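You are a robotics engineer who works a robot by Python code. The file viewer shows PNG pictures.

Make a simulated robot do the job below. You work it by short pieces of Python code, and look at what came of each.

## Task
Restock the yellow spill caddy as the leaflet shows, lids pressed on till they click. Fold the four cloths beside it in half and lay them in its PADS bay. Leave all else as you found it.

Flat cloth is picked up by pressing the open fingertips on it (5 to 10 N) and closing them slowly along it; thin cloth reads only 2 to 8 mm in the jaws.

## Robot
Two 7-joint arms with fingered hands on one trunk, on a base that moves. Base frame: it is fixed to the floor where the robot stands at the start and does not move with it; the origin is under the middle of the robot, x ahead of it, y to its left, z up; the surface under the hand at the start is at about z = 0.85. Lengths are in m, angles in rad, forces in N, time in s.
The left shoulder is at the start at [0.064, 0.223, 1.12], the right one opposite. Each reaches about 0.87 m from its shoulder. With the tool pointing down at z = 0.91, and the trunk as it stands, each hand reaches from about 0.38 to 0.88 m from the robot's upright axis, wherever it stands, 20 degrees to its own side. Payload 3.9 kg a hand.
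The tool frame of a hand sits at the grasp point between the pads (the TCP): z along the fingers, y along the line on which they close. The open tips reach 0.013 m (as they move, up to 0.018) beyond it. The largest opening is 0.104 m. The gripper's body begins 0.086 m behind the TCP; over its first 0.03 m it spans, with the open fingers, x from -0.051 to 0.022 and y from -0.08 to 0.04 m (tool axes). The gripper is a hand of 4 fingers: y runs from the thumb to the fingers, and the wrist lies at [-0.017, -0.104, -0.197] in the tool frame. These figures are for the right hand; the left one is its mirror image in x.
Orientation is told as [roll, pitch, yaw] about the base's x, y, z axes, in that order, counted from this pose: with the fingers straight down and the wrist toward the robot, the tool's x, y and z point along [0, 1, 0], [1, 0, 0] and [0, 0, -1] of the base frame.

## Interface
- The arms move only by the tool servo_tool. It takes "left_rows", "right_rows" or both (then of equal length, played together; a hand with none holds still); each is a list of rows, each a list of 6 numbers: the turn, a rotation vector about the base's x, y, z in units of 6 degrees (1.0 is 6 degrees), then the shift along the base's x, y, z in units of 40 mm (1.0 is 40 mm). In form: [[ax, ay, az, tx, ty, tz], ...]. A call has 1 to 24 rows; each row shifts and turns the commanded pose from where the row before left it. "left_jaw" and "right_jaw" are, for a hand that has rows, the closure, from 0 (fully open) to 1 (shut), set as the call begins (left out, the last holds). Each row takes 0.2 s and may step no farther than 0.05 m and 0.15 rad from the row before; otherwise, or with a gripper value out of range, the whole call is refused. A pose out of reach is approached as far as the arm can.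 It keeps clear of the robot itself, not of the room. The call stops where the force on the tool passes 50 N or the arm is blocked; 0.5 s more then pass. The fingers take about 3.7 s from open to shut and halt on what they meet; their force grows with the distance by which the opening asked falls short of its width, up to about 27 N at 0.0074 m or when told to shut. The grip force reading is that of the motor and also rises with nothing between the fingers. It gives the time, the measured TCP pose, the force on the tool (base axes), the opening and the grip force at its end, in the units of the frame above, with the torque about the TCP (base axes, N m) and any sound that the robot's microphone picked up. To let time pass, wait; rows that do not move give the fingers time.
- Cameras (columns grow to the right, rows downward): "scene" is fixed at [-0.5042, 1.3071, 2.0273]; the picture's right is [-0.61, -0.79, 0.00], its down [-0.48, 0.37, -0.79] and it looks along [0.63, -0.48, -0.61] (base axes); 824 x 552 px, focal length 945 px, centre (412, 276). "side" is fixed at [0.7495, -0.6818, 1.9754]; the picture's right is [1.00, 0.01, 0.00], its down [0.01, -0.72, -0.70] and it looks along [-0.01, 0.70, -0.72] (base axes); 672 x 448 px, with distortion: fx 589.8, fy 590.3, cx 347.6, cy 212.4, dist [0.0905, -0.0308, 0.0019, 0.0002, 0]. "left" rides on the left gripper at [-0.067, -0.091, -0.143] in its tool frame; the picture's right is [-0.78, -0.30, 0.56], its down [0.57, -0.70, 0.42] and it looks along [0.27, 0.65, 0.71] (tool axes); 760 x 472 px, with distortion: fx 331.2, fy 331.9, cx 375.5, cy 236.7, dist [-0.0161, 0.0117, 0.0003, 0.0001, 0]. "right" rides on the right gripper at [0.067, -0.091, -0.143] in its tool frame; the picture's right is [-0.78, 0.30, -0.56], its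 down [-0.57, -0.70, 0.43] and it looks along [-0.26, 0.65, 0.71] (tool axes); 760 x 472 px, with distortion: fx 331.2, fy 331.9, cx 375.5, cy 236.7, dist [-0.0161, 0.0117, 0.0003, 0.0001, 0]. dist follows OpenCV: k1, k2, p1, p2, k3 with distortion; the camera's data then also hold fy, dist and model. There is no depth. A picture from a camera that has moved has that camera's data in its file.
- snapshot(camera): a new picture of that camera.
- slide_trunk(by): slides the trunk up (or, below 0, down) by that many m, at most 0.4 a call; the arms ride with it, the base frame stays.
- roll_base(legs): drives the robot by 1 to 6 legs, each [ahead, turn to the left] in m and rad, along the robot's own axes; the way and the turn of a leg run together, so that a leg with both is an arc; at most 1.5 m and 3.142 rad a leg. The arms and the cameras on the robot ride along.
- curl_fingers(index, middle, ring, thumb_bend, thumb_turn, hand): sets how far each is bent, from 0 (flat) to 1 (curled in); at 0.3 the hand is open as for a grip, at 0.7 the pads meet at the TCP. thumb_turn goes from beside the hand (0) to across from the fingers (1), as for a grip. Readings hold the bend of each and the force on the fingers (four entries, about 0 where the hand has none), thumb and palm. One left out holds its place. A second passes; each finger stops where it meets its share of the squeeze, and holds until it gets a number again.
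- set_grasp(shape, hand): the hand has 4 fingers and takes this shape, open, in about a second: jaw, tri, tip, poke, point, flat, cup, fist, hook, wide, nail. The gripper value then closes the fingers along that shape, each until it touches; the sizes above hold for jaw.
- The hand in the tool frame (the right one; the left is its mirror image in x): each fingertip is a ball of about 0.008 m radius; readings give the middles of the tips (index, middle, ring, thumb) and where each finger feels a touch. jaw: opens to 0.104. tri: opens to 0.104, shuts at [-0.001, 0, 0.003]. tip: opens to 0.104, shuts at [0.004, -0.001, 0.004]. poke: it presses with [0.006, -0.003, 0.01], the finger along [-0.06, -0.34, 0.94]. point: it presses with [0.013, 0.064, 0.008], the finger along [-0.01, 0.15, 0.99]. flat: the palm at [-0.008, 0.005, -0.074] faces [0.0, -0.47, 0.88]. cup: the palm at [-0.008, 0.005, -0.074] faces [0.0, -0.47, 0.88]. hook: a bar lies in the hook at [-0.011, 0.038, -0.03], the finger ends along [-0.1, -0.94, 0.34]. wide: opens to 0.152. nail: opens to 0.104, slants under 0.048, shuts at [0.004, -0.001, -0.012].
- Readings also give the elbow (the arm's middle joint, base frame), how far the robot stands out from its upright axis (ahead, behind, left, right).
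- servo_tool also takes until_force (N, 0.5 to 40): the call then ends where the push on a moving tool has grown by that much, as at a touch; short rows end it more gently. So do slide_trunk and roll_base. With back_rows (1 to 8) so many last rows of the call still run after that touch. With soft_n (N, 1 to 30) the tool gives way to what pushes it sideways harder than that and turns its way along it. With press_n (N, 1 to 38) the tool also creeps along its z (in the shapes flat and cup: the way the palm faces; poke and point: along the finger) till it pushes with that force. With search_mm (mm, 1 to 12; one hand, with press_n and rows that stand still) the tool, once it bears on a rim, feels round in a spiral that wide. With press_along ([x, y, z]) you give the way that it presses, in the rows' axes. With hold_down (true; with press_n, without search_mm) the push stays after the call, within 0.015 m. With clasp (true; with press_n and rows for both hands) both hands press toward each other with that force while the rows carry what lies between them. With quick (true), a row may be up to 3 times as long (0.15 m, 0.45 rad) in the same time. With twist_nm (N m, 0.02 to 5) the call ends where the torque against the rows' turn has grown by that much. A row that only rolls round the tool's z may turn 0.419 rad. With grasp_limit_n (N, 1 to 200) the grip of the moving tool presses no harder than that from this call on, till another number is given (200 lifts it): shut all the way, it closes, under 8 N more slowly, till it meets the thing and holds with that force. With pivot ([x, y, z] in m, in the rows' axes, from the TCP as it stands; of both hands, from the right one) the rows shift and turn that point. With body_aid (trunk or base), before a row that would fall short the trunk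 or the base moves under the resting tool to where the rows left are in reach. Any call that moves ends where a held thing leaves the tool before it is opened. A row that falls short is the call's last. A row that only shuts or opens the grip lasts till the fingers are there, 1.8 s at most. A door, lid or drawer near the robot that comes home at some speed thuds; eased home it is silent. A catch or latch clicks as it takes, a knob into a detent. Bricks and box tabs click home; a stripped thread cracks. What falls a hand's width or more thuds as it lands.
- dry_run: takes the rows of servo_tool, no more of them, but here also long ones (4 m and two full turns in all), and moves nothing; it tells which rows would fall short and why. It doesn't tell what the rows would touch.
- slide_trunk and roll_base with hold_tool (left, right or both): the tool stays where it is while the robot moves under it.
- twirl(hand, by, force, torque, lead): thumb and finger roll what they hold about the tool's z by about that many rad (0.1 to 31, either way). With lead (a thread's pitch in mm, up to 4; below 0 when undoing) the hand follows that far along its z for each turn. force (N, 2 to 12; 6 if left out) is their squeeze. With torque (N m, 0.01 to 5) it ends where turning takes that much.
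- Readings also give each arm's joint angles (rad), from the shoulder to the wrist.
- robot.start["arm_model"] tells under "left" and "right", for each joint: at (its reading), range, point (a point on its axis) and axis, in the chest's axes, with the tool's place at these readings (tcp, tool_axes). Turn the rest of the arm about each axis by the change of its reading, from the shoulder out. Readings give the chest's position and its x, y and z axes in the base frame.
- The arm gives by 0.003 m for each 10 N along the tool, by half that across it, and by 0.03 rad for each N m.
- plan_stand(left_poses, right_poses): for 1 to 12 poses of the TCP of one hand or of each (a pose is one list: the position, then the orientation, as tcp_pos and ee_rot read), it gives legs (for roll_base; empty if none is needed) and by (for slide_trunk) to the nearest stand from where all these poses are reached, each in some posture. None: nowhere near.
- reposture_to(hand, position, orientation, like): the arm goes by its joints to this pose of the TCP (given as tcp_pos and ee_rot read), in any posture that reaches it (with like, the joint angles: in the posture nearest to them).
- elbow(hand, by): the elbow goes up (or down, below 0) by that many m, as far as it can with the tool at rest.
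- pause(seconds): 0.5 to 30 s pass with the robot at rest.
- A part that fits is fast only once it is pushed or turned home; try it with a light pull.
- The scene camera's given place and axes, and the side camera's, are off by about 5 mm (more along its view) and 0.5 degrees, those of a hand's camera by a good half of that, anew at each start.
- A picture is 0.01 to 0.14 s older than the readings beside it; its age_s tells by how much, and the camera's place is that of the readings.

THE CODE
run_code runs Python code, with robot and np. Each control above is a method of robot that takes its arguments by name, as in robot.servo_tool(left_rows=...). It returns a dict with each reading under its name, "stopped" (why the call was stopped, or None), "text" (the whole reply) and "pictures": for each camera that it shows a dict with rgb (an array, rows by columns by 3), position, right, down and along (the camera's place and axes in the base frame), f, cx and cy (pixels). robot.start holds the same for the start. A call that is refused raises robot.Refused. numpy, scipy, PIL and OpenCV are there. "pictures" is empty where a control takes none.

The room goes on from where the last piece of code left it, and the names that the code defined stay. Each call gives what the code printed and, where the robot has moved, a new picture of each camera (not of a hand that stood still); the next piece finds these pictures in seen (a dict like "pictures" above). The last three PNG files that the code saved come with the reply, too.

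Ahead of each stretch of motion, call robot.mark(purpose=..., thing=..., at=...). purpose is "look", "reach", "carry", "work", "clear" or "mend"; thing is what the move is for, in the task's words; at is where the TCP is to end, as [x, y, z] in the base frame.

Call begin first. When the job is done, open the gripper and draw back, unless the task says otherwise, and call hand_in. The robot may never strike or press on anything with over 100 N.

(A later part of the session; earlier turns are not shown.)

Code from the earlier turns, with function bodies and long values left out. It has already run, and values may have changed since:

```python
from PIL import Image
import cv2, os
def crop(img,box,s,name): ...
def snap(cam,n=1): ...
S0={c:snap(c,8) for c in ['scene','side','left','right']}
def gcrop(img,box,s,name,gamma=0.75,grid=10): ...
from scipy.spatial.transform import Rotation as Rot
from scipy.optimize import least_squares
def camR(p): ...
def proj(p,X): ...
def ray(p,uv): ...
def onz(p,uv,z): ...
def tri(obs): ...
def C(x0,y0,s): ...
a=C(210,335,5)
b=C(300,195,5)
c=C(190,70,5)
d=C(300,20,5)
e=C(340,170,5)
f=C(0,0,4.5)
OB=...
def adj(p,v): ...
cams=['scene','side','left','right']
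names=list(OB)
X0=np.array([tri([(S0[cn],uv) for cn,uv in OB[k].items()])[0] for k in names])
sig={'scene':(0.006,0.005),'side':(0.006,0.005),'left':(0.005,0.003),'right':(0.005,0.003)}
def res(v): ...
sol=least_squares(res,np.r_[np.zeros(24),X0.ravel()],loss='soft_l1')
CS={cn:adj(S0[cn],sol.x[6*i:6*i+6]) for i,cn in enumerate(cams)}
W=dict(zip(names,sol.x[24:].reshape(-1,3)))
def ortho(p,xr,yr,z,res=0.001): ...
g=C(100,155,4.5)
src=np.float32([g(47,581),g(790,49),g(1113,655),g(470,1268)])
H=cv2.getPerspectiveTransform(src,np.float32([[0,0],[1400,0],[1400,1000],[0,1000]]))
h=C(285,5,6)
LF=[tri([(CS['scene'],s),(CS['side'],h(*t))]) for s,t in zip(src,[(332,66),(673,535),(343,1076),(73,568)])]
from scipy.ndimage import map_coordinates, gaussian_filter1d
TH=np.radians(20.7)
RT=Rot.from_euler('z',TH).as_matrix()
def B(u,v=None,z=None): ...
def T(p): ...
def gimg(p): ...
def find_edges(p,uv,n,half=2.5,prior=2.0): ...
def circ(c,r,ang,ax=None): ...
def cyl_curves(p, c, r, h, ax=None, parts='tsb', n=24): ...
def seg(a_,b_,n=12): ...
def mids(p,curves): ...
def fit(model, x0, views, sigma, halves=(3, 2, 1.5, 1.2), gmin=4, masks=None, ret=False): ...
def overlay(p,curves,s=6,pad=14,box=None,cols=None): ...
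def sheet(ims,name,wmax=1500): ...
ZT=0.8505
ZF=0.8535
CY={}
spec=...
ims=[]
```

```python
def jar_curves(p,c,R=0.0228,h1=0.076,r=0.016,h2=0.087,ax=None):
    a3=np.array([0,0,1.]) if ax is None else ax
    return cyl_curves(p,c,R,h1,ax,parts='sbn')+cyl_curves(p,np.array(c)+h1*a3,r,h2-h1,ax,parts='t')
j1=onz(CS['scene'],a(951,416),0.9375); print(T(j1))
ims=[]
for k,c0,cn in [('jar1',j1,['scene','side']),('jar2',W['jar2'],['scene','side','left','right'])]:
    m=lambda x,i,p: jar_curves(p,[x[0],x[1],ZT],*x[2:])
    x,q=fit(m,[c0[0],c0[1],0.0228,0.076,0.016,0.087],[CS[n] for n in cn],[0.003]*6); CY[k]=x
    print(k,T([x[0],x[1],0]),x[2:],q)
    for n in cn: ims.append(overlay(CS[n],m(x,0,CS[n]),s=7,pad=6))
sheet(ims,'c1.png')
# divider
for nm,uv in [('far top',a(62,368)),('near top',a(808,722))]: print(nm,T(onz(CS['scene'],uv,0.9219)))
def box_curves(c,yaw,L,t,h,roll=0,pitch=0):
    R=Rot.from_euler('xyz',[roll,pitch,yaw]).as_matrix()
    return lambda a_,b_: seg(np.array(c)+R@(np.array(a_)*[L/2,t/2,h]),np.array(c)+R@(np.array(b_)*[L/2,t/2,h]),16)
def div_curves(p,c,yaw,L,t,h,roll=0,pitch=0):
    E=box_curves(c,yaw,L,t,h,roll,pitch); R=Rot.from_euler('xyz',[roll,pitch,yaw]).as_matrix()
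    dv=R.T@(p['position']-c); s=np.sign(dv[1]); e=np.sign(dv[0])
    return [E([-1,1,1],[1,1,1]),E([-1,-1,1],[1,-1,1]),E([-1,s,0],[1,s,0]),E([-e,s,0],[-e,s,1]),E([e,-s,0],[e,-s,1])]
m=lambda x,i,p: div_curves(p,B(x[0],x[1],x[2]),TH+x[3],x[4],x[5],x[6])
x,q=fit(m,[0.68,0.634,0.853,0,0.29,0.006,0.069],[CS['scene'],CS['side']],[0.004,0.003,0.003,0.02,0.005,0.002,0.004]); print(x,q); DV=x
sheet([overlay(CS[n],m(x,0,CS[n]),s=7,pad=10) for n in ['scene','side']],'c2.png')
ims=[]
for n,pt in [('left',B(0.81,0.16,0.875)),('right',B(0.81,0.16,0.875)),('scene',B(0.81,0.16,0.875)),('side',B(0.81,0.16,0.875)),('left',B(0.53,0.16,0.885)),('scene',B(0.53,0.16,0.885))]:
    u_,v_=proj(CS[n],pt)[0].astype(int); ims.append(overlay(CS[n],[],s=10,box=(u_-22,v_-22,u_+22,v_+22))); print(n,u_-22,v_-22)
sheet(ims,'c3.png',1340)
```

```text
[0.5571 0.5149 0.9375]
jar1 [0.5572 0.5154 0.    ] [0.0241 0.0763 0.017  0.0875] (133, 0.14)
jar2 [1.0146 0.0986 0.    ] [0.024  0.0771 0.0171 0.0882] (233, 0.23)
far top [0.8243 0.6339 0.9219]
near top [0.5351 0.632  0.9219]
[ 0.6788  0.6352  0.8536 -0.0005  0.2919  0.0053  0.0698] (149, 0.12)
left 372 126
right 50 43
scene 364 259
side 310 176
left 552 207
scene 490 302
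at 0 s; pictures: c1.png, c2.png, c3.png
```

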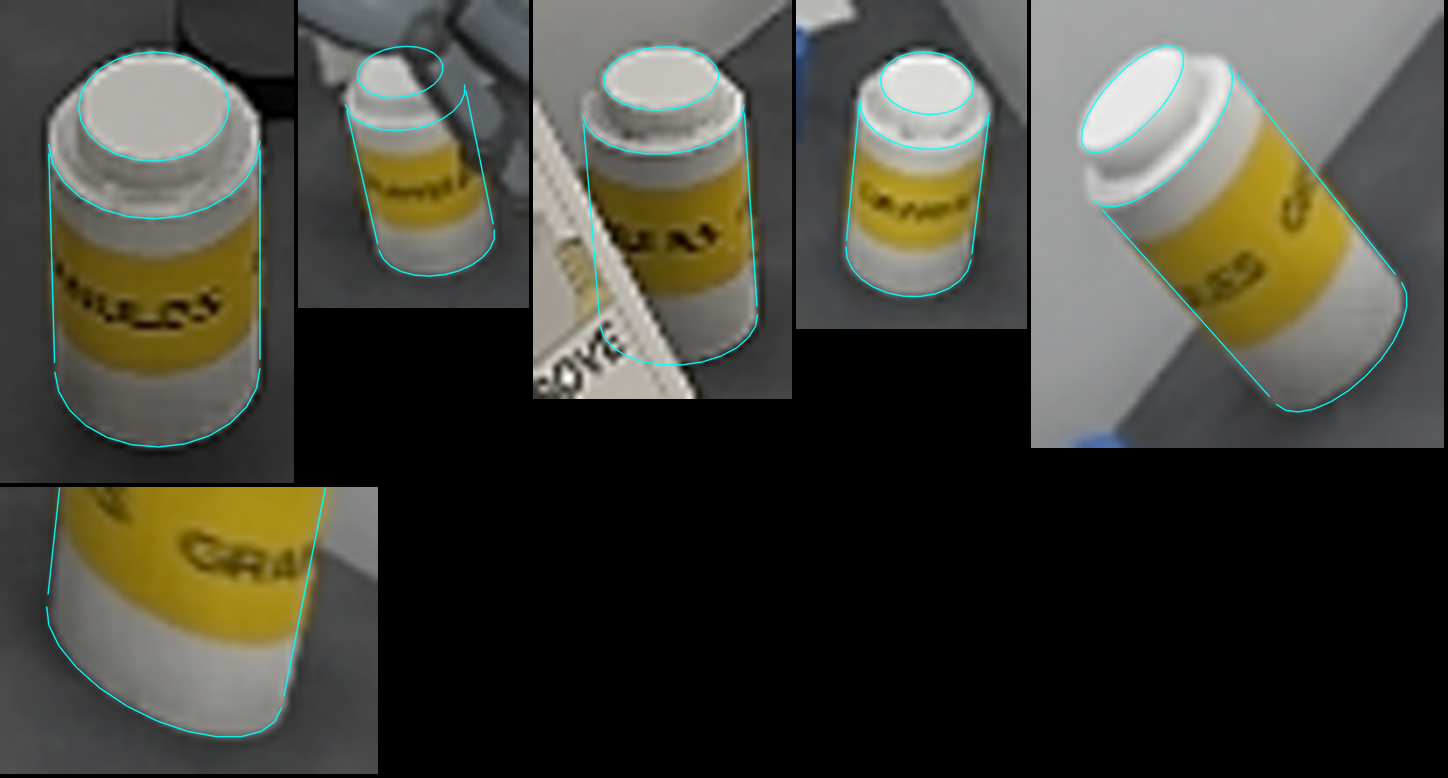

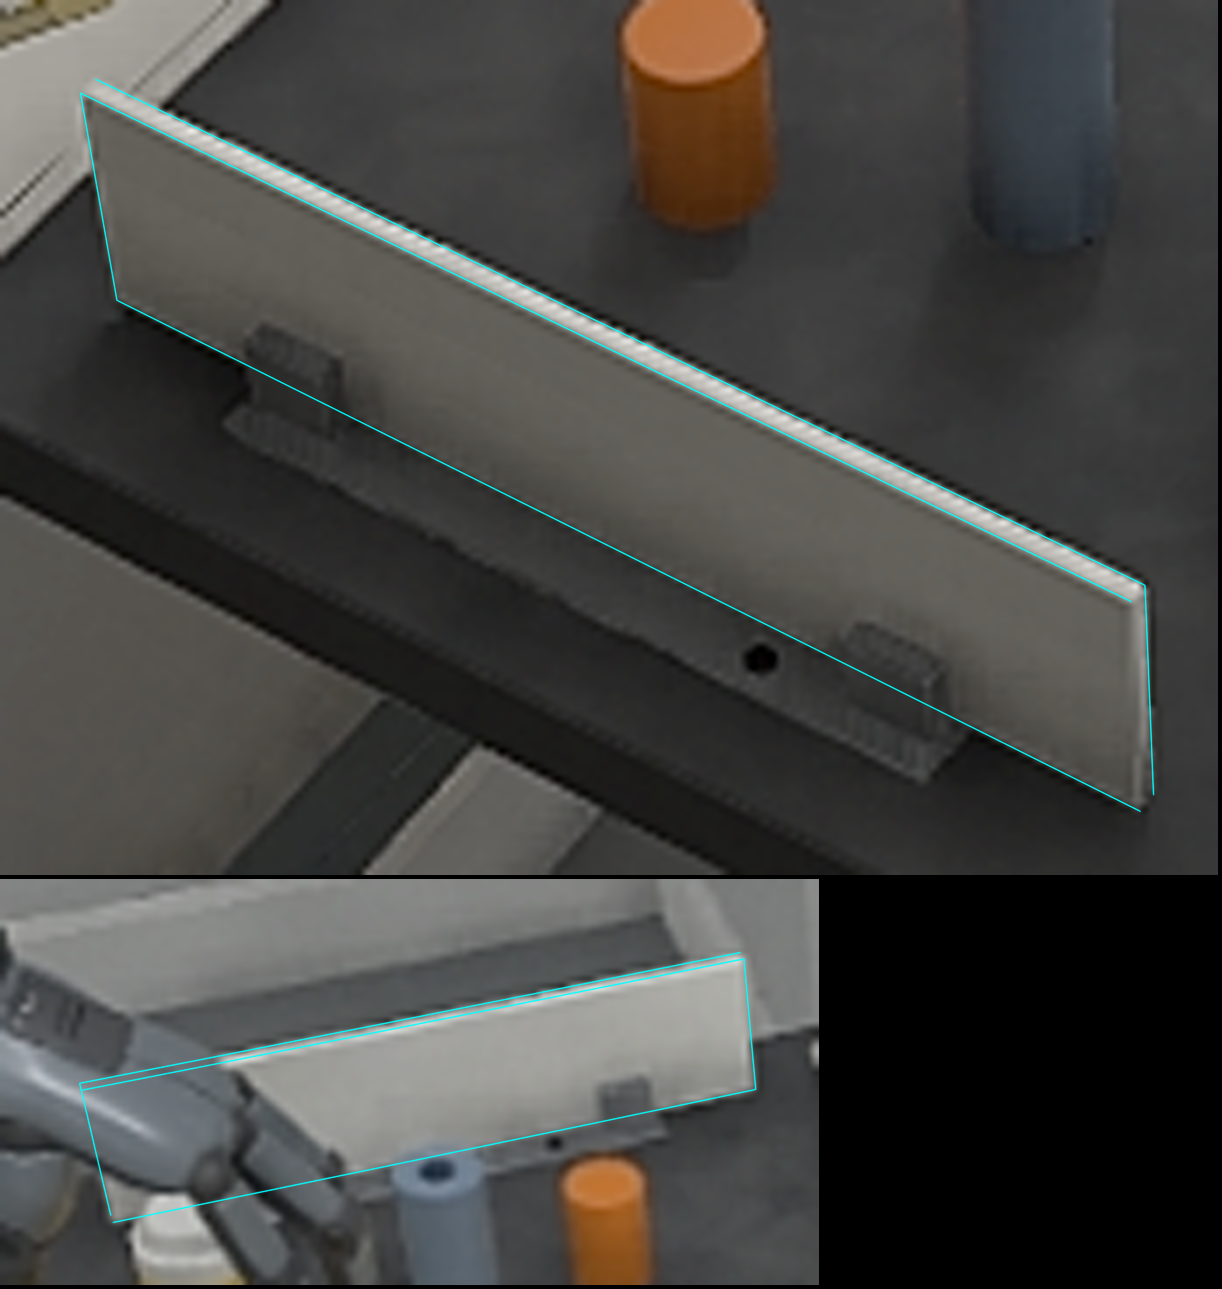

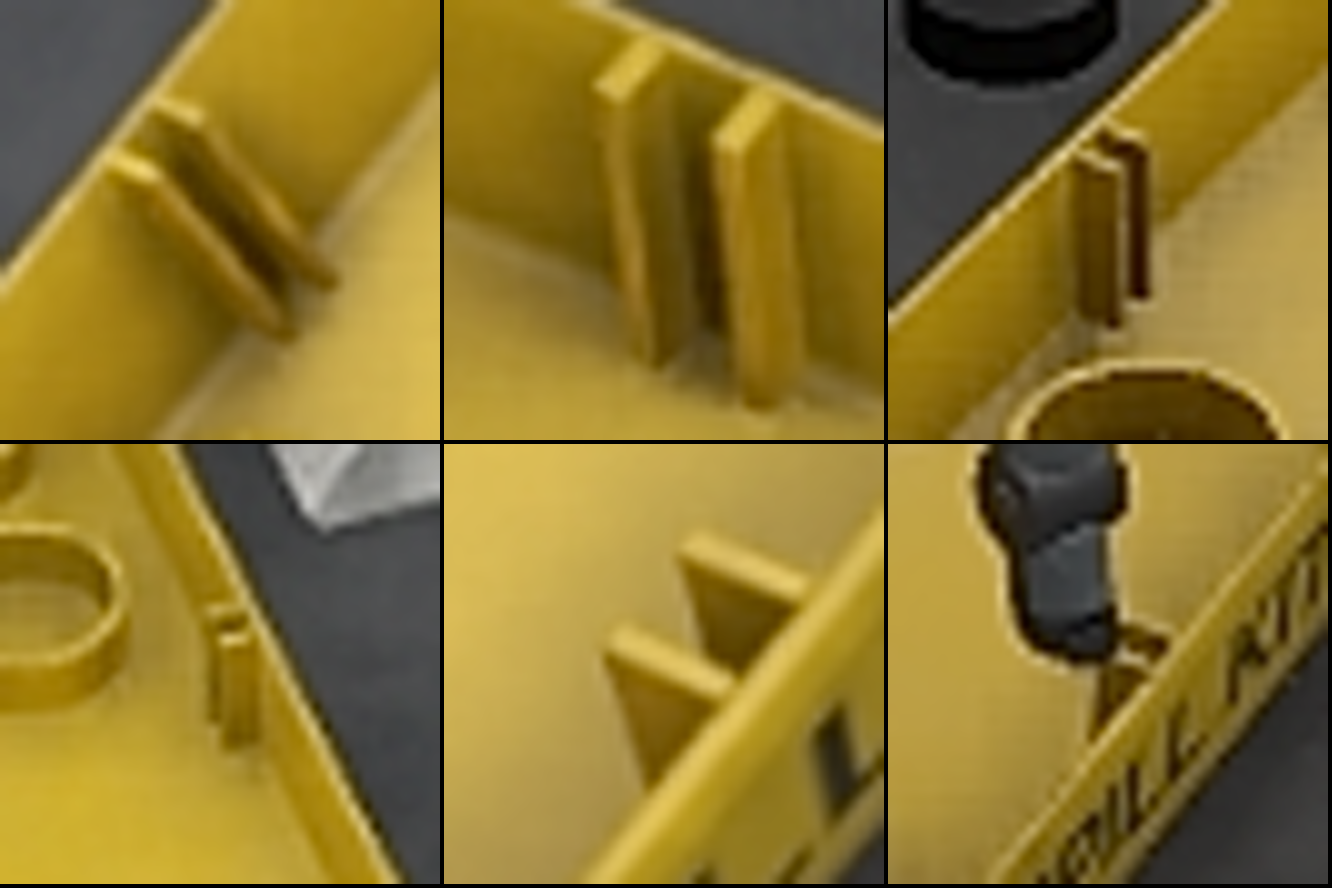

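```python
l1=C(372,126,10); r1=C(50,43,10); l2=C(552,207,10)
for u1,u2 in [((148,175),(166,88)),((196,122),(287,138))]:
    X,r=tri([(CS['left'],l1(*u1)),(CS['right'],r1(*u2))]); print('far rib tip',T(X),r)
for u1 in [(174,201),(246,104),(295,248),(365,146)]: print('near rib',T(onz(CS['left'],l2(*u1),0.8935)))
for k in ['NL','FL','FR','NR','scr1','scr2']: print(k,T(W[k]))
gcrop(S0['scene']['rgb'],(420,150,824,552),3,'c1.png',gamma=0.55,grid=20)
gcrop(S0['side']['rgb'],(0,130,300,448),3,'c2.png',gamma=0.55,grid=20)
for z in (0.2,0.25,0.3,0.35): print(z,'base front',onz(CS['side'],(181,440),z),'base left',onz(CS['side'],(100,397),z), onz(CS['scene'],(700,505),z))
```

```text
far rib tip [0.8081 0.1635 0.8938] [array([0.3, 0.1]), array([ 0. , -0.2])]
far rib tip [0.8088 0.1532 0.8931] [array([-0.1, -0.1]), array([-0. ,  0.1])]
near rib [0.5319 0.1627 0.8935]
near rib [0.5323 0.1523 0.8935]
near rib [0.5216 0.162  0.8935]
near rib [0.5224 0.1515 0.8935]
NL [0.5214 0.3367 0.8931]
FL [0.8174 0.3368 0.8947]
FR [ 0.8177 -0.0198  0.8933]
NR [ 0.5214 -0.0208  0.8948]
scr1 [0.7152 0.1802 0.8537]
scr2 [0.7142 0.3215 0.8543]
0.2 base front [0.2445 0.0827 0.2   ] base left [-0.0386  0.2203  0.2   ] [ 0.2319 -0.1443  0.2   ]
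0.25 base front [0.2589 0.0612 0.25  ] base left [-0.0162  0.1949  0.25  ] [ 0.2118 -0.1045  0.25  ]
0.3 base front [0.2733 0.0398 0.3   ] base left [0.0061 0.1696 0.3   ] [ 0.1916 -0.0647  0.3   ]
0.35 base front [0.2877 0.0183 0.35  ] base left [0.0285 0.1443 0.35  ] [ 0.1714 -0.0248  0.35  ]
at 0 s; pictures: c1.png, c2.png
```

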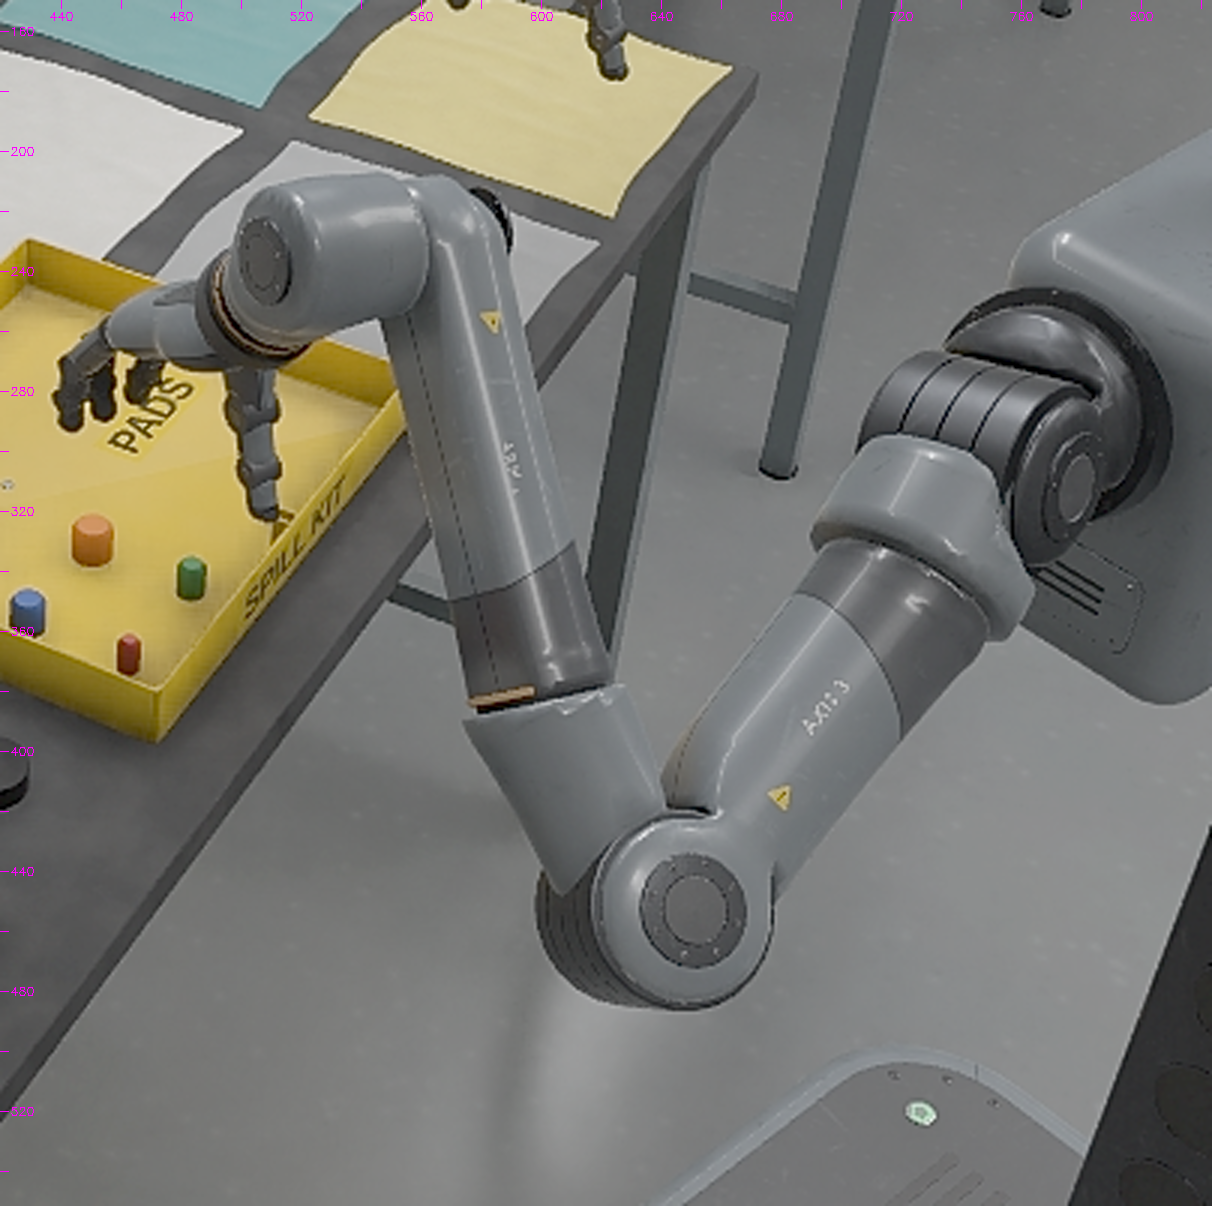

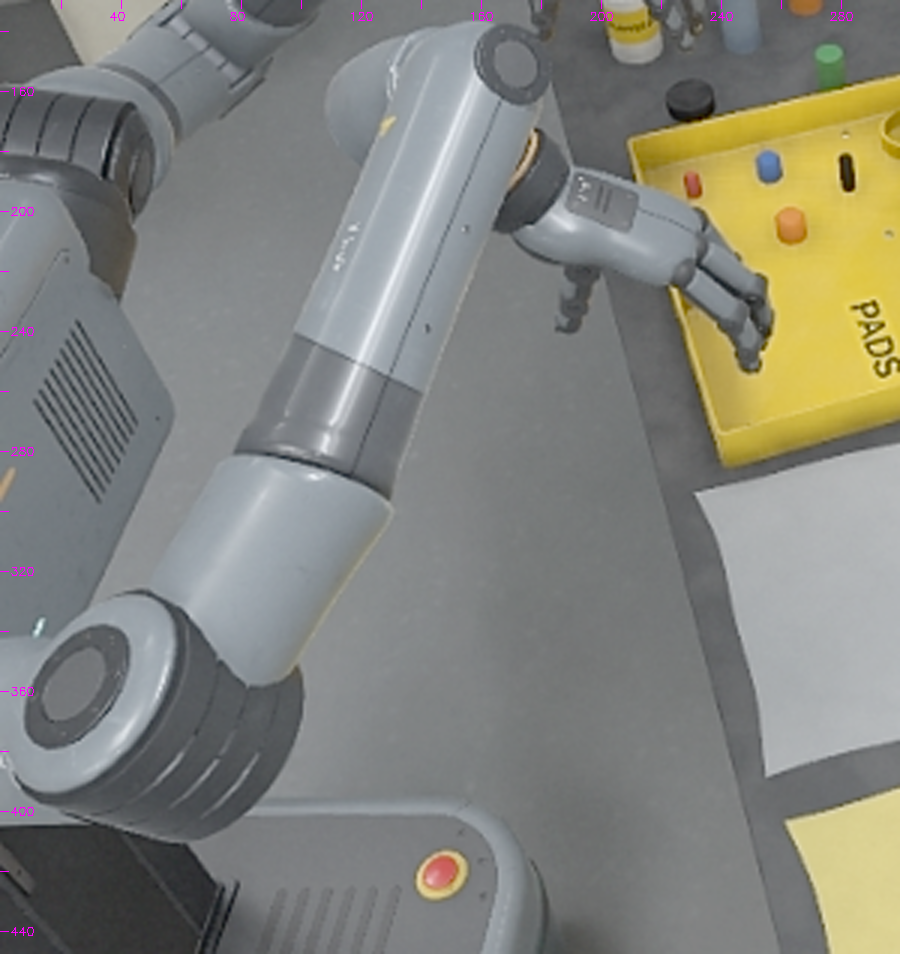

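```python
R0=np.array([[0,1,0],[1,0,0],[0,0,-1.]]).T
def rotm(e): return Rot.from_euler('xyz',e).as_matrix()@R0
def eul(R): return Rot.from_matrix(R@R0.T).as_euler('xyz')
st=robot.start
def toolplane(p,pos,R,xt,res=0.00035):
    ys=np.arange(-0.16,0.1,res); zs=np.arange(-0.25,0.03,res); Y,Z=np.meshgrid(ys,zs)
    pts=np.stack([np.full(Y.size,xt),Y.ravel(),Z.ravel()],1)@R.T+pos
    uv=proj(p,pts).astype(np.float32)
    im=np.ascontiguousarray(cv2.remap((255*(p['rgb']/255.)**0.6).astype(np.uint8),uv[:,0].reshape(Y.shape),uv[:,1].reshape(Y.shape),cv2.INTER_CUBIC))
    for y in np.arange(-0.16,0.1,0.02):
        for z in np.arange(-0.24,0.03,0.02):
            cv2.drawMarker(im,(int((y+0.16)/res),int((z+0.25)/res)),(255,0,255) if abs(y)>1e-6 and abs(z)>1e-6 else (0,255,0),cv2.MARKER_CROSS,6,1)
    return im
sheet([toolplane(CS['scene'],np.array(st['left_tcp_pos']),rotm(st['left_ee_rot']),0.0),toolplane(CS['side'],np.array(st['right_tcp_pos']),rotm(st['right_ee_rot']),-0.035)],'c1.png',1600)
AM=st['arm_model']
def fk(hand,q,full=False):
    m=AM[hand]; R=np.eye(3); t=np.zeros(3); pts=[];axs=[]
    for i in range(7):
        ax=np.array(m['axis'][i]); ax/=np.linalg.norm(ax); p=np.array(m['point'][i])
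        pts.append(R@p+t); axs.append(R@ax)
        Ri=Rot.from_rotvec(ax*(q[i]-m['at'][i])).as_matrix()
        t=R@(p-Ri@p)+t; R=R@Ri
    A=np.array(m['tool_axes']).T
    return (R@np.array(m['tcp'])+t,R@A,np.array(pts),np.array(axs))
def ik(hand,pos,R,q0,it=80):
    q=np.array(q0,float); rg=np.array(AM[hand]['range'])
    for i in range(it):
        p,Rc,pts,axs=fk(hand,q)
        e=np.r_[pos-p,0.3*Rot.from_matrix(R@Rc.T).as_rotvec()]
        if np.linalg.norm(e)<1e-4: break
        J=np.r_[np.cross(axs,p-pts).T,0.3*axs.T]
        # push off the limits in the null space
        g=np.clip(rg[:,0]+0.35-q,0,None)-np.clip(q-(rg[:,1]-0.35),0,None)
        Jp=J.T@np.linalg.inv(J@J.T+1e-4*np.eye(6))
        dq=Jp@e+(np.eye(7)-Jp@J)@g*0.3*(i<it-15)
        dq*=min(1,0.25/np.abs(dq).max()); q=np.clip(q+dq,rg[:,0],rg[:,1])
    return q,np.linalg.norm(e),np.minimum(q-rg[:,0],rg[:,1]-q)
for h in ['left','right']:
    p,R,pts,_=fk(h,st[h+'_joint angles']); print(p+st['chest position'],eul(R),pts[3]+st['chest position'])
import inspect
for n in ['servo_tool','dry_run','plan_stand','roll_base','reposture_to','set_grasp','curl_fingers','mark','elbow']:
    try: print(n,inspect.signature(getattr(robot,n)))
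    except Exception as ex: print(n,ex)
```

```text
[0.3871 0.4704 1.0447] [0.0026 0.0036 0.0075] [0.0295 0.484  0.9967]
[0.5004 0.0779 1.1258] [-0.0019 -0.002  -0.0033] [ 0.3528 -0.2712  1.254 ]
servo_tool (**given)
dry_run (**given)
plan_stand (**given)
roll_base (**given)
reposture_to (**given)
set_grasp (**given)
curl_fingers (**given)
mark (**given)
elbow (**given)
at 0 s; pictures: c1.png
```

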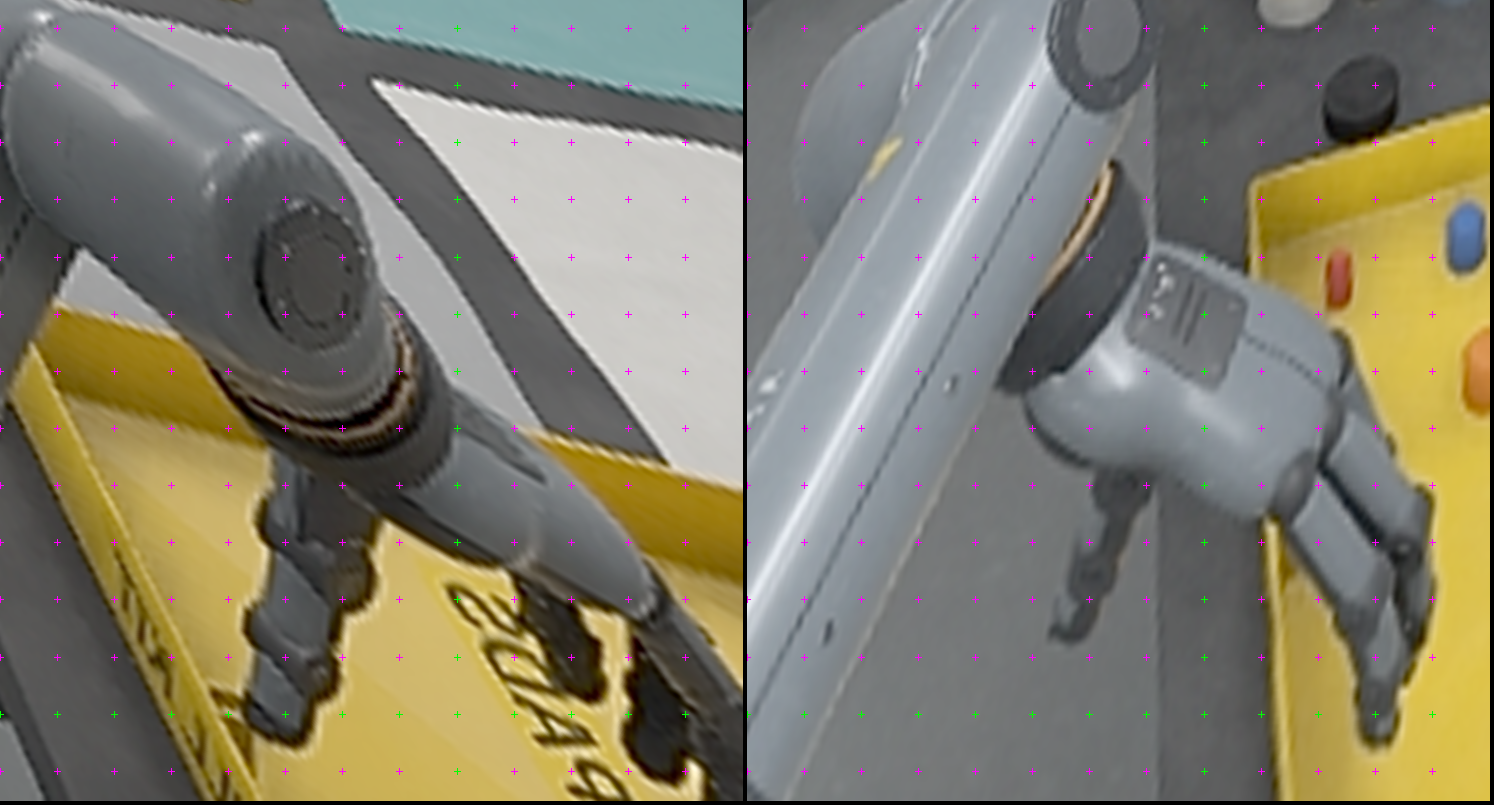

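```python
def Rpsi(psi,pitch=0,roll=0):
    # yaw psi (deg) against the table; pitch/roll in the hand's own yawed frame
    return Rot.from_euler('z',TH+np.radians(psi)).as_matrix()@Rot.from_euler('xy',np.radians([roll,pitch])).as_matrix()@R0
def reach(hand,stand,poses,q0):
    ub,vb,hd,zc=stand; Rb=Rot.from_euler('z',TH+np.radians(hd)).as_matrix(); o=B(ub,vb,zc); out=[]; q=np.array(q0)
    for (u,v,z,psi) in poses:
        q,e,mg=ik(hand,Rb.T@(B(u,v,z)-o),Rb.T@Rpsi(psi),q)
        el=T(Rb@fk(hand,q)[2][3]+o)
        out.append((e,mg.min(),mg.argmin(),el,q))
    return out
LP=[(0.679,0.635,1.0,-90),(0.679,0.635,0.905,-90),(0.67,0.4,1.07,-90),(0.67,0.158,0.905,-90),(0.557,0.515,1.02,-30),(0.557,0.515,0.915,-30),(0.769,0.29,0.918,-15),(0.588,0.413,0.86,-20),(0.657,0.4915,0.935,-30),(0.6975,0.25,0.94,-60),(0.731,0.529,0.89,-30),(0.634,0.21,0.892,-30),(0.72,0.388,0.89,-10),(0.564,0.21,0.892,-10),(0.564,0.21,1.0,-10)]
RP=[(0.7,-0.08,1.05,35),(1.0146,0.0986,1.03,15),(1.0146,0.0986,0.915,15),(0.769,0.21,0.918,15),(0.885,0.084,0.86,15),(0.9886,0.181,0.89,20),(0.634,0.29,1.0,60),(0.634,0.29,0.892,60),(0.881,-0.017,0.89,30),(0.564,0.29,1.0,45),(0.564,0.29,0.892,45)]
for stand in [(0.22,0.2,0,1.12),(0.24,0.2,0,1.2),(0.26,0.2,0,1.25),(0.24,0.15,10,1.2),(0.22,0.12,20,1.2),(0.2,0.15,20,1.2)]:
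    print(stand)
    for hand,PP in [('left',LP),('right',RP)]:
        o=reach(hand,stand,PP,st[hand+'_joint angles'])
        print('  ',hand,' '.join(('X%.0f'%(e*1000) if e>0.002 else '%.2f/%d'%(m,j+1)) for e,m,j,el,q in o),' elbow zmin %.2f'%min(x[3][2] for x in o))
r=robot.plan_stand(left_poses=[list(B(*p[:3]))+list(eul(Rpsi(p[3]))) for p in [LP[i] for i in (1,3,5,6,7,9,10,11,13)]],right_poses=[list(B(*p[:3]))+list(eul(Rpsi(p[3]))) for p in [RP[i] for i in (2,3,4,5,7,8,10)]])
print(r['text'])
```

```text
(0.22, 0.2, 0, 1.12)
   left 0.12/6 0.27/6 0.40/6 0.39/4 X67 X107 0.31/4 X49 0.24/2 X11 0.24/1 X42 0.17/1 X152 X91  elbow zmin 1.02
   right X150 X55 X43 0.73/4 0.45/7 X13 0.27/7 0.37/7 X98 0.32/4 0.29/4  elbow zmin 1.10
(0.24, 0.2, 0, 1.2)
   left 0.16/6 0.29/6 0.28/4 0.39/4 X137 X97 0.37/4 X64 0.03/4 0.18/4 0.34/4 0.09/4 0.16/4 0.02/4 0.00/6  elbow zmin 0.91
   right X163 X5 X15 0.70/4 0.63/7 0.04/7 0.45/7 0.55/4 X97 0.24/4 0.29/4  elbow zmin 1.14
(0.26, 0.2, 0, 1.25)
   left 0.18/6 0.32/6 0.19/4 0.41/4 X164 X66 0.43/4 X5 0.04/4 0.21/4 0.38/4 0.20/4 0.24/4 0.17/4 0.01/4  elbow zmin 0.96
   right X170 0.07/7 0.03/7 0.61/5 0.62/3 0.12/7 0.44/4 0.55/4 X4 0.24/4 0.35/5  elbow zmin 1.22
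(0.24, 0.15, 10, 1.2)
   left 0.13/6 0.27/6 0.36/6 0.48/4 X22 0.02/4 0.43/4 X5 0.16/4 0.29/4 0.52/4 0.12/4 0.28/4 0.00/4 0.00/4  elbow zmin 0.91
   right X94 0.11/7 0.14/7 0.09/3 0.22/3 0.27/7 0.47/4 0.52/4 X100 0.10/1 0.36/4  elbow zmin 1.22
(0.22, 0.12, 20, 1.2)
   left 0.09/6 0.22/6 0.32/6 0.70/4 0.16/4 0.19/4 0.66/4 0.15/4 0.40/4 0.51/4 0.80/4 0.27/4 0.49/4 0.09/4 X20  elbow zmin 0.99
   right X87 0.19/7 0.24/7 0.19/3 0.23/3 0.36/7 0.44/3 0.48/3 X224 0.14/1 0.36/4  elbow zmin 1.20
(0.2, 0.15, 20, 1.2)
   left 0.12/6 0.25/6 0.33/6 0.74/2 0.13/4 0.18/4 0.77/4 0.19/4 0.42/4 0.61/4 0.82/4 0.37/4 0.56/4 0.19/4 0.06/4  elbow zmin 0.98
   right X115 0.03/7 0.07/7 0.20/3 0.25/3 0.20/7 0.42/4 0.48/4 X244 0.09/1 0.29/4  elbow zmin 1.19
legs: [[0.0, 0.895], [0.4802, 0.0], [0.0, -0.634]]
by: 0.2
at 0 s; pictures: scene, side
```

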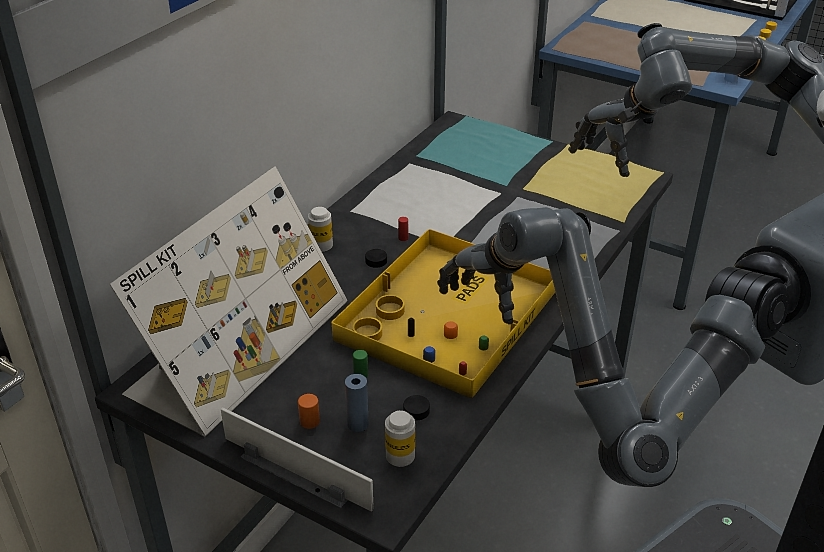

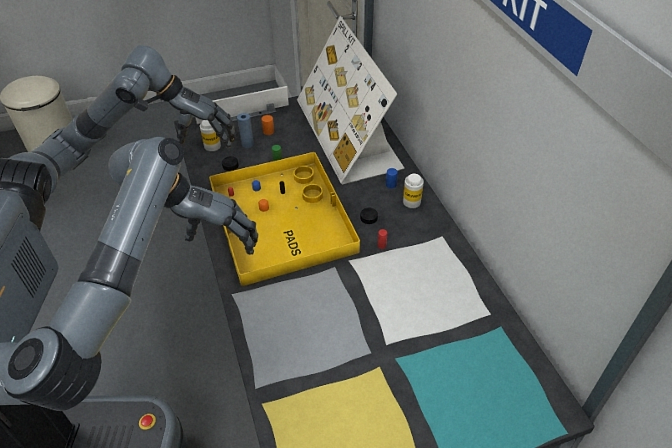

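```python
import time
def skew(a): return np.array([[0,-a[2],a[1]],[a[2],0,-a[0]],[-a[1],a[0],0]])
PRE={h:dict(ax=[np.array(a)/np.linalg.norm(a) for a in AM[h]['axis']],pt=np.array(AM[h]['point']),at=np.array(AM[h]['at']),A=np.array(AM[h]['tool_axes']).T,tcp=np.array(AM[h]['tcp']),rg=np.array(AM[h]['range'])) for h in AM}
for h in PRE: PRE[h]['K']=[skew(a) for a in PRE[h]['ax']]; PRE[h]['K2']=[k@k for k in PRE[h]['K']]
I3=np.eye(3)
def fk(hand,q):
    m=PRE[hand]; R=I3; t=np.zeros(3); pts=np.zeros((7,3));axs=np.zeros((7,3)); dq=np.array(q)-m['at']; s=np.sin(dq); c_=1-np.cos(dq)
    for i in range(7):
        p=m['pt'][i]; pts[i]=R@p+t; axs[i]=R@m['ax'][i]
        R=R@(I3+s[i]*m['K'][i]+c_[i]*m['K2'][i]); t=pts[i]-R@p
    return R@m['tcp']+t,R@m['A'],pts,axs
def ik(hand,pos,R,q0,it=60,mg=0.6):
    q=np.array(q0,float); rg=PRE[hand]['rg']
    for i in range(it):
        p,Rc,pts,axs=fk(hand,q)
        e=np.r_[pos-p,0.3*cv2.Rodrigues(R@Rc.T)[0].ravel()]
        J=np.r_[np.cross(axs,p-pts).T,0.3*axs.T]
        g=np.clip(rg[:,0]+mg-q,0,None)**2-np.clip(q-(rg[:,1]-mg),0,None)**2; g[3]*=0.2
        Jp=J.T@np.linalg.inv(J@J.T+1e-5*np.eye(6))
        dq=Jp@e+(g-Jp@(J@g))*1.5*(i<it-8)
        if np.abs(dq).max()<2e-3 and np.linalg.norm(e)<3e-4: break
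        dq*=min(1,0.25/np.abs(dq).max()); q=np.clip(q+dq,rg[:,0]-0.3,rg[:,1]+0.3)
    return q,np.linalg.norm(e),np.minimum(q-rg[:,0],rg[:,1]-q)
QN={'left':np.array([0.5,0.9,0.9,1.8,1.3,-1.3,0.5]),'right':np.array([0.5,0.9,-0.9,1.8,-1.3,1.3,-0.5])}
def reach(hand,stand,poses,q0=None):
    ub,vb,hd,zc=stand; Rb=Rot.from_euler('z',TH+np.radians(hd)).as_matrix(); o=B(ub,vb,zc); out=[]
    for P_ in poses:
        q,e,mg=ik(hand,Rb.T@(B(*P_[:3])-o),Rb.T@Rpsi(*P_[3:]),QN[hand] if q0 is None else q0)
        el=T(Rb@fk(hand,q)[2][3]+o)
        out.append((e,mg.min(),mg.argmin(),el,q))
    return out
def show(stand,LP,RP):
    print(stand)
    for hand,PP in [('left',LP),('right',RP)]:
        o=reach(hand,stand,PP)
        print('  ',hand,' '.join(('X%.0f'%(e*1000) if e>0.002 else '%.2f/%d'%(m,j+1)) for e,m,j,el,q in o),' elbow zmin %.2f'%min(x[3][2] for x in o))
t0=time.time()
for stand in [(0.24,0.2,0,1.25),(0.26,0.2,0,1.3),(0.24,0.15,10,1.25),(0.24,0.12,10,1.3),(0.22,0.12,20,1.25),(0.2,0.15,20,1.25),(0.22,0.1,25,1.3),(0.2,0.1,30,1.25),(0.23,0.15,15,1.3),(0.2,0.05,30,1.25)]:
    show(stand,LP,RP)
print(time.time()-t0)
```

```text
(0.24, 0.2, 0, 1.25)
   left 0.52/6 0.52/6 0.26/4 0.50/4 -0.23/4 -0.07/4 0.45/4 0.04/4 0.11/4 0.28/4 0.45/4 0.24/4 0.30/4 0.21/4 0.06/4  elbow zmin 0.97
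   right X80 -0.01/7 -0.12/7 0.51/5 0.52/7 -0.04/7 0.13/7 0.16/5 X20 0.25/4 0.35/5  elbow zmin 0.97
(0.26, 0.2, 0, 1.3)
   left 0.53/6 0.53/6 0.20/4 0.54/4 -0.22/4 0.00/4 0.51/4 0.14/4 0.15/4 0.32/4 0.50/4 0.34/4 0.37/4 0.32/4 0.09/4  elbow zmin 1.02
   right X90 0.09/7 -0.06/7 0.46/5 0.55/7 0.01/7 0.13/5 0.14/5 X21 0.25/4 0.22/5  elbow zmin 1.01
(0.24, 0.15, 10, 1.25)
   left 0.47/6 0.50/6 0.44/4 0.53/6 -0.05/4 0.09/4 0.55/4 0.13/4 0.27/4 0.39/4 0.65/4 0.27/4 0.42/4 0.19/4 -0.16/4  elbow zmin 0.97
   right X14 0.22/7 0.21/7 0.50/5 0.59/5 0.28/7 0.06/7 0.05/5 -0.09/7 0.27/4 0.38/5  elbow zmin 0.96
(0.24, 0.12, 10, 1.3)
   left 0.46/6 0.48/6 0.49/4 0.53/6 0.07/4 0.25/4 0.64/4 0.28/4 0.41/4 0.47/4 0.73/6 0.36/4 0.54/4 0.27/4 0.02/4  elbow zmin 1.01
   right -0.12/7 0.27/7 0.17/7 0.49/5 0.51/5 0.17/7 0.02/5 0.00/5 0.06/7 0.41/4 0.36/5  elbow zmin 1.01
(0.22, 0.12, 20, 1.25)
   left 0.41/6 0.43/6 0.53/6 0.52/6 0.16/4 0.29/4 0.72/2 0.31/4 0.50/4 0.59/6 0.72/6 0.41/4 0.63/4 0.26/4 -0.03/4  elbow zmin 0.96
   right X6 0.28/7 0.29/7 0.50/5 0.59/5 0.37/7 0.44/4 0.50/5 0.00/7 0.26/4 0.39/5  elbow zmin 1.18
(0.2, 0.15, 20, 1.25)
   left 0.43/6 0.45/6 0.53/6 0.53/2 0.15/4 0.28/4 0.66/2 0.34/4 0.52/4 0.63/6 0.75/6 0.51/4 0.70/4 0.36/4 0.06/4  elbow zmin 0.96
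   right X44 0.15/7 0.11/7 0.49/5 0.65/7 0.21/7 0.42/4 0.53/7 -0.23/7 0.21/4 0.34/4  elbow zmin 1.18
(0.22, 0.1, 25, 1.3)
   left 0.24/6 X26 0.53/6 0.52/2 0.31/4 0.48/4 0.59/2 0.50/4 0.66/6 0.64/6 0.81/2 0.57/2 0.67/2 0.41/4 0.14/4  elbow zmin 1.01
   right -0.27/7 0.37/7 0.36/7 0.45/5 0.48/5 0.42/7 0.46/4 0.37/5 0.20/7 0.31/4 0.33/5  elbow zmin 1.21
(0.2, 0.1, 30, 1.25)
   left X29 X46 0.52/6 0.52/2 0.38/4 0.50/4 0.56/2 0.50/4 0.64/6 0.61/2 0.78/2 0.59/4 0.69/2 0.39/4 0.14/4  elbow zmin 0.96
   right X24 0.30/7 0.32/7 0.49/5 0.61/5 0.40/7 0.40/4 0.50/5 -0.01/7 0.22/4 0.35/4  elbow zmin 1.19
(0.23, 0.15, 15, 1.3)
   left 0.48/6 0.49/6 0.53/6 0.55/2 0.07/4 0.25/4 0.66/2 0.34/4 0.45/4 0.59/4 0.77/6 0.48/4 0.63/4 0.38/4 0.14/4  elbow zmin 1.01
   right X34 0.24/7 0.18/7 0.44/5 0.54/5 0.25/7 0.45/4 0.41/5 -0.15/7 0.27/4 0.27/5  elbow zmin 1.20
(0.2, 0.05, 30, 1.25)
   left X60 X72 0.50/6 0.54/6 0.51/4 0.55/6 0.62/2 0.56/4 0.63/6 0.60/6 0.78/6 0.56/4 0.73/2 0.33/4 0.11/4  elbow zmin 0.97
   right -0.10/7 0.36/7 0.39/7 0.51/5 0.57/5 0.42/7 0.54/4 0.51/5 0.28/7 0.39/4 0.44/5  elbow zmin 1.18
0.9517548084259033
at 0 s; pictures: none, as the robot has not moved
```

```python
stand=(0.22,0.13,20,1.27)
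for P_ in [(1.0146,0.0986,0.915,ps) for ps in (-10,15,40,60)]+[(0.885,0.084,0.86,ps) for ps in (0,30,60)]+[(0.881,-0.017,0.89,ps) for ps in (-20,0,30)]+[(0.9886,0.181,0.89,ps) for ps in (0,20,40,60)]+[(0.769,0.21,0.918,ps) for ps in (0,30,60)]+[(0.634,0.21,0.89,ps) for ps in (0,60,90,120)]+[(0.564,0.29,0.89,ps) for ps in (0,60,90)]+[(0.7,-0.08,1.05,ps) for ps in (-10,10,35)]:
    e,m,j,el,q=reach('right',stand,[P_])[0]; print('R',P_,'%.3f %.2f'%(e,m),q.round(2),el.round(2))
for P_ in LP+[(0.634,0.21,0.89,ps) for ps in (-90,-60,0,30,60)]+[(0.564,0.21,0.89,ps) for ps in (-90,-60,0,30)]:
    e,m,j,el,q=reach('left',stand,[P_])[0]; print('L',P_,'%.3f %.2f'%(e,m),q.round(2),el.round(2))
```

```text
R (1.0146, 0.0986, 0.915, -10) 0.000 0.66 [ 1.13  0.85 -1.21  0.91 -2.2   0.94 -2.11] [ 0.66 -0.11  1.22]
R (1.0146, 0.0986, 0.915, 15) 0.000 0.27 [ 1.2   0.93 -1.49  0.88 -1.66  0.6  -2.74] [ 0.66 -0.12  1.24]
R (1.0146, 0.0986, 0.915, 40) 0.114 -0.30 [ 0.93  0.8  -0.86  0.68 -1.56  0.76 -3.3 ] [ 0.64 -0.12  1.18]
R (1.0146, 0.0986, 0.915, 60) 0.373 -0.30 [ 1.08  0.6  -0.81  0.17 -1.3   0.99 -3.3 ] [ 0.65 -0.05  1.19]
R (0.885, 0.084, 0.86, 0) 0.000 0.49 [ 1.03  1.13 -1.38  1.52 -2.38  0.88 -1.79] [ 0.63 -0.19  1.23]
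R (0.885, 0.084, 0.86, 30) 0.000 0.46 [ 1.16  1.2  -1.66  1.42 -1.9   0.38 -2.54] [ 0.63 -0.19  1.26]
R (0.885, 0.084, 0.86, 60) 0.184 -0.30 [ 0.53  0.95 -0.66  1.18 -1.57  0.79 -3.3 ] [ 0.58 -0.2   1.13]
R (0.881, -0.017, 0.89, -20) 0.000 0.50 [ 0.88  1.33 -1.2   1.65 -2.37  1.07 -1.62] [ 0.59 -0.24  1.25]
R (0.881, -0.017, 0.89, 0) 0.000 0.57 [ 0.73  1.39 -1.06  1.65 -2.29  0.81 -2.03] [ 0.57 -0.26  1.25]
R (0.881, -0.017, 0.89, 30) 0.000 -0.06 [ 0.83  1.46 -1.33  1.51 -1.57  0.38 -3.06] [ 0.57 -0.26  1.27]
R (0.9886, 0.181, 0.89, 0) 0.000 0.65 [ 1.15  0.7  -1.26  0.86 -2.22  0.87 -2.16] [ 0.66 -0.06  1.21]
R (0.9886, 0.181, 0.89, 20) 0.000 0.35 [ 1.22  0.77 -1.51  0.84 -1.74  0.58 -2.66] [ 0.66 -0.08  1.23]
R (0.9886, 0.181, 0.89, 40) 0.045 -0.30 [ 1.02  0.72 -1.11  0.72 -1.56  0.65 -3.3 ] [ 0.65 -0.09  1.18]
R (0.9886, 0.181, 0.89, 60) 0.328 -0.30 [ 1.14  0.41 -0.83  0.04 -1.3   0.89 -3.3 ] [0.65 0.01 1.19]
R (0.769, 0.21, 0.918, 0) 0.000 0.51 [ 1.33  0.94 -1.56  1.81 -2.35  1.25 -1.4 ] [ 0.66 -0.11  1.27]
R (0.769, 0.21, 0.918, 30) 0.000 0.50 [ 0.99  1.08 -1.21  1.86 -2.37  0.96 -2.11] [ 0.63 -0.18  1.22]
R (0.769, 0.21, 0.918, 60) 0.000 0.15 [ 1.6   1.08 -2.06  1.7  -1.6   0.24 -2.85] [ 0.65 -0.13  1.34]
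R (0.634, 0.21, 0.89, 0) 0.000 0.45 [ 1.55  0.72 -1.87  2.07 -2.36  1.37 -0.88] [ 0.67 -0.04  1.3 ]
R (0.634, 0.21, 0.89, 60) 0.000 0.39 [ 0.81  1.16 -1.22  2.12 -2.38  0.77 -2.48] [ 0.6  -0.21  1.2 ]
R (0.634, 0.21, 0.89, 90) 0.000 0.40 [ 0.37  0.95 -0.74  1.91 -1.89  0.92  2.61] [ 0.54 -0.22  1.11]
R (0.634, 0.21, 0.89, 120) 0.000 0.79 [ 0.68  0.99 -1.07  1.72 -1.41  0.97  1.97] [ 0.6  -0.19  1.15]
R (0.564, 0.29, 0.89, 0) 0.000 0.53 [ 1.6   0.35 -1.82  1.89 -2.21  1.48 -0.76] [0.65 0.07 1.29]
R (0.564, 0.29, 0.89, 60) 0.000 0.31 [ 1.17  0.83 -1.53  2.12 -2.56  0.95 -2.  ] [ 0.66 -0.1   1.22]
R (0.564, 0.29, 0.89, 90) 0.000 0.43 [ 0.09  0.35 -0.51  1.97 -2.43  1.31  2.57] [ 0.44 -0.12  1.  ]
R (0.7, -0.08, 1.05, -10) 0.000 0.04 [ 1.02  2.27 -1.24  2.47 -2.    0.88 -1.8 ] [ 0.4  -0.3   1.41]
R (0.7, -0.08, 1.05, 10) 0.000 0.10 [ 1.11  2.36 -1.44  2.41 -1.8   0.58 -2.39] [ 0.37 -0.31  1.41]
R (0.7, -0.08, 1.05, 35) 0.023 -0.30 [ 1.79  2.46 -2.14  2.27 -1.47  0.68 -3.3 ] [ 0.34 -0.33  1.33]
L (0.679, 0.635, 1.0, -90) 0.000 0.43 [ 1.2   1.04 -1.18  1.03  2.2  -1.57 -1.73] [0.37 0.62 1.26]
L (0.679, 0.635, 0.905, -90) 0.000 0.44 [ 1.02  0.84 -0.97  0.83  1.96 -1.57 -1.84] [0.39 0.59 1.2 ]
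L (0.67, 0.4, 1.07, -90) 0.000 0.53 [ 0.95  0.95 -0.71  1.82  1.89 -1.48 -0.95] [0.36 0.62 1.21]
L (0.67, 0.158, 0.905, -90) 0.000 0.54 [ 0.59  0.15 -0.8   1.67  1.03 -1.46 -0.81] [0.38 0.43 1.04]
L (0.557, 0.515, 1.02, -30) 0.000 0.15 [-0.04  0.8   0.07  2.36  1.16 -1.47 -0.26] [0.16 0.57 1.07]
L (0.557, 0.515, 0.915, -30) 0.000 0.30 [-0.14  0.48 -0.01  2.21  0.88 -1.45 -0.54] [0.15 0.48 1.01]
L (0.769, 0.29, 0.918, -15) 0.000 0.67 [ 0.52  0.27 -0.76  1.7   0.35 -1.23  0.36] [0.36 0.46 1.04]
L (0.588, 0.413, 0.86, -20) 0.000 0.35 [-0.19  0.28 -0.35  2.17  0.39 -1.26 -0.29] [0.16 0.42 0.99]
L (0.657, 0.4915, 0.935, -30) 0.000 0.52 [ 0.18  0.54 -0.21  1.99  0.86 -1.39 -0.37] [0.24 0.52 1.03]
L (0.6975, 0.25, 0.94, -60) 0.000 0.62 [ 0.5   0.32 -0.67  1.87  0.87 -1.39 -0.4 ] [0.35 0.48 1.04]
L (0.731, 0.529, 0.89, -30) 0.000 0.75 [ 0.4   0.48 -0.25  1.57  0.89 -1.26 -0.53] [0.31 0.52 1.04]
L (0.634, 0.21, 0.892, -30) 0.000 0.47 [ 0.14  0.23 -0.88  2.04  0.18 -1.3   0.14] [0.25 0.42 0.99]
L (0.72, 0.388, 0.89, -10) 0.000 0.67 [ 0.27  0.35 -0.56  1.84  0.33 -1.22  0.2 ] [0.28 0.47 1.01]
L (0.564, 0.21, 0.892, -10) 0.000 0.33 [-0.19  0.18 -1.    2.18 -0.3  -1.33  0.4 ] [0.16 0.38 0.98]
L (0.564, 0.21, 1.0, -10) 0.000 0.04 [ 0.55  0.58 -1.21  2.47  0.17 -1.64  1.04] [0.33 0.53 1.06]
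L (0.634, 0.21, 0.89, -90) 0.000 0.52 [ 0.46  0.3  -0.76  1.84  1.06 -1.48 -0.85] [0.34 0.47 1.03]
L (0.634, 0.21, 0.89, -60) 0.000 0.53 [ 0.24  0.24 -0.76  1.99  0.63 -1.37 -0.42] [0.28 0.44 1.  ]
L (0.634, 0.21, 0.89, 0) 0.000 0.53 [ 0.12  0.17 -1.    1.98 -0.23 -1.4   0.72] [0.25 0.4  0.98]
L (0.634, 0.21, 0.89, 30) 0.000 0.36 [ 0.14  0.03 -1.06  1.82 -0.49 -1.64  1.19] [0.27 0.36 0.98]
L (0.634, 0.21, 0.89, 60) 0.000 0.15 [ 0.11 -0.22 -0.98  1.58 -0.7  -1.85  1.54] [0.28 0.3  1.  ]
L (0.564, 0.21, 0.89, -90) 0.000 0.42 [ 0.29  0.41 -0.81  2.1   1.   -1.49 -0.78] [0.28 0.48 1.01]
L (0.564, 0.21, 0.89, -60) 0.000 0.31 [ 0.01  0.27 -0.79  2.2   0.51 -1.43 -0.45] [0.21 0.42 0.99]
L (0.564, 0.21, 0.89, 0) 0.000 0.37 [-0.2   0.16 -1.03  2.14 -0.44 -1.36  0.58] [0.16 0.37 0.98]
L (0.564, 0.21, 0.89, 30) 0.000 0.42 [-0.17  0.04 -1.11  1.98 -0.73 -1.59  1.09] [0.18 0.34 0.98]
at 0 s; pictures: none, as the robot has not moved
```

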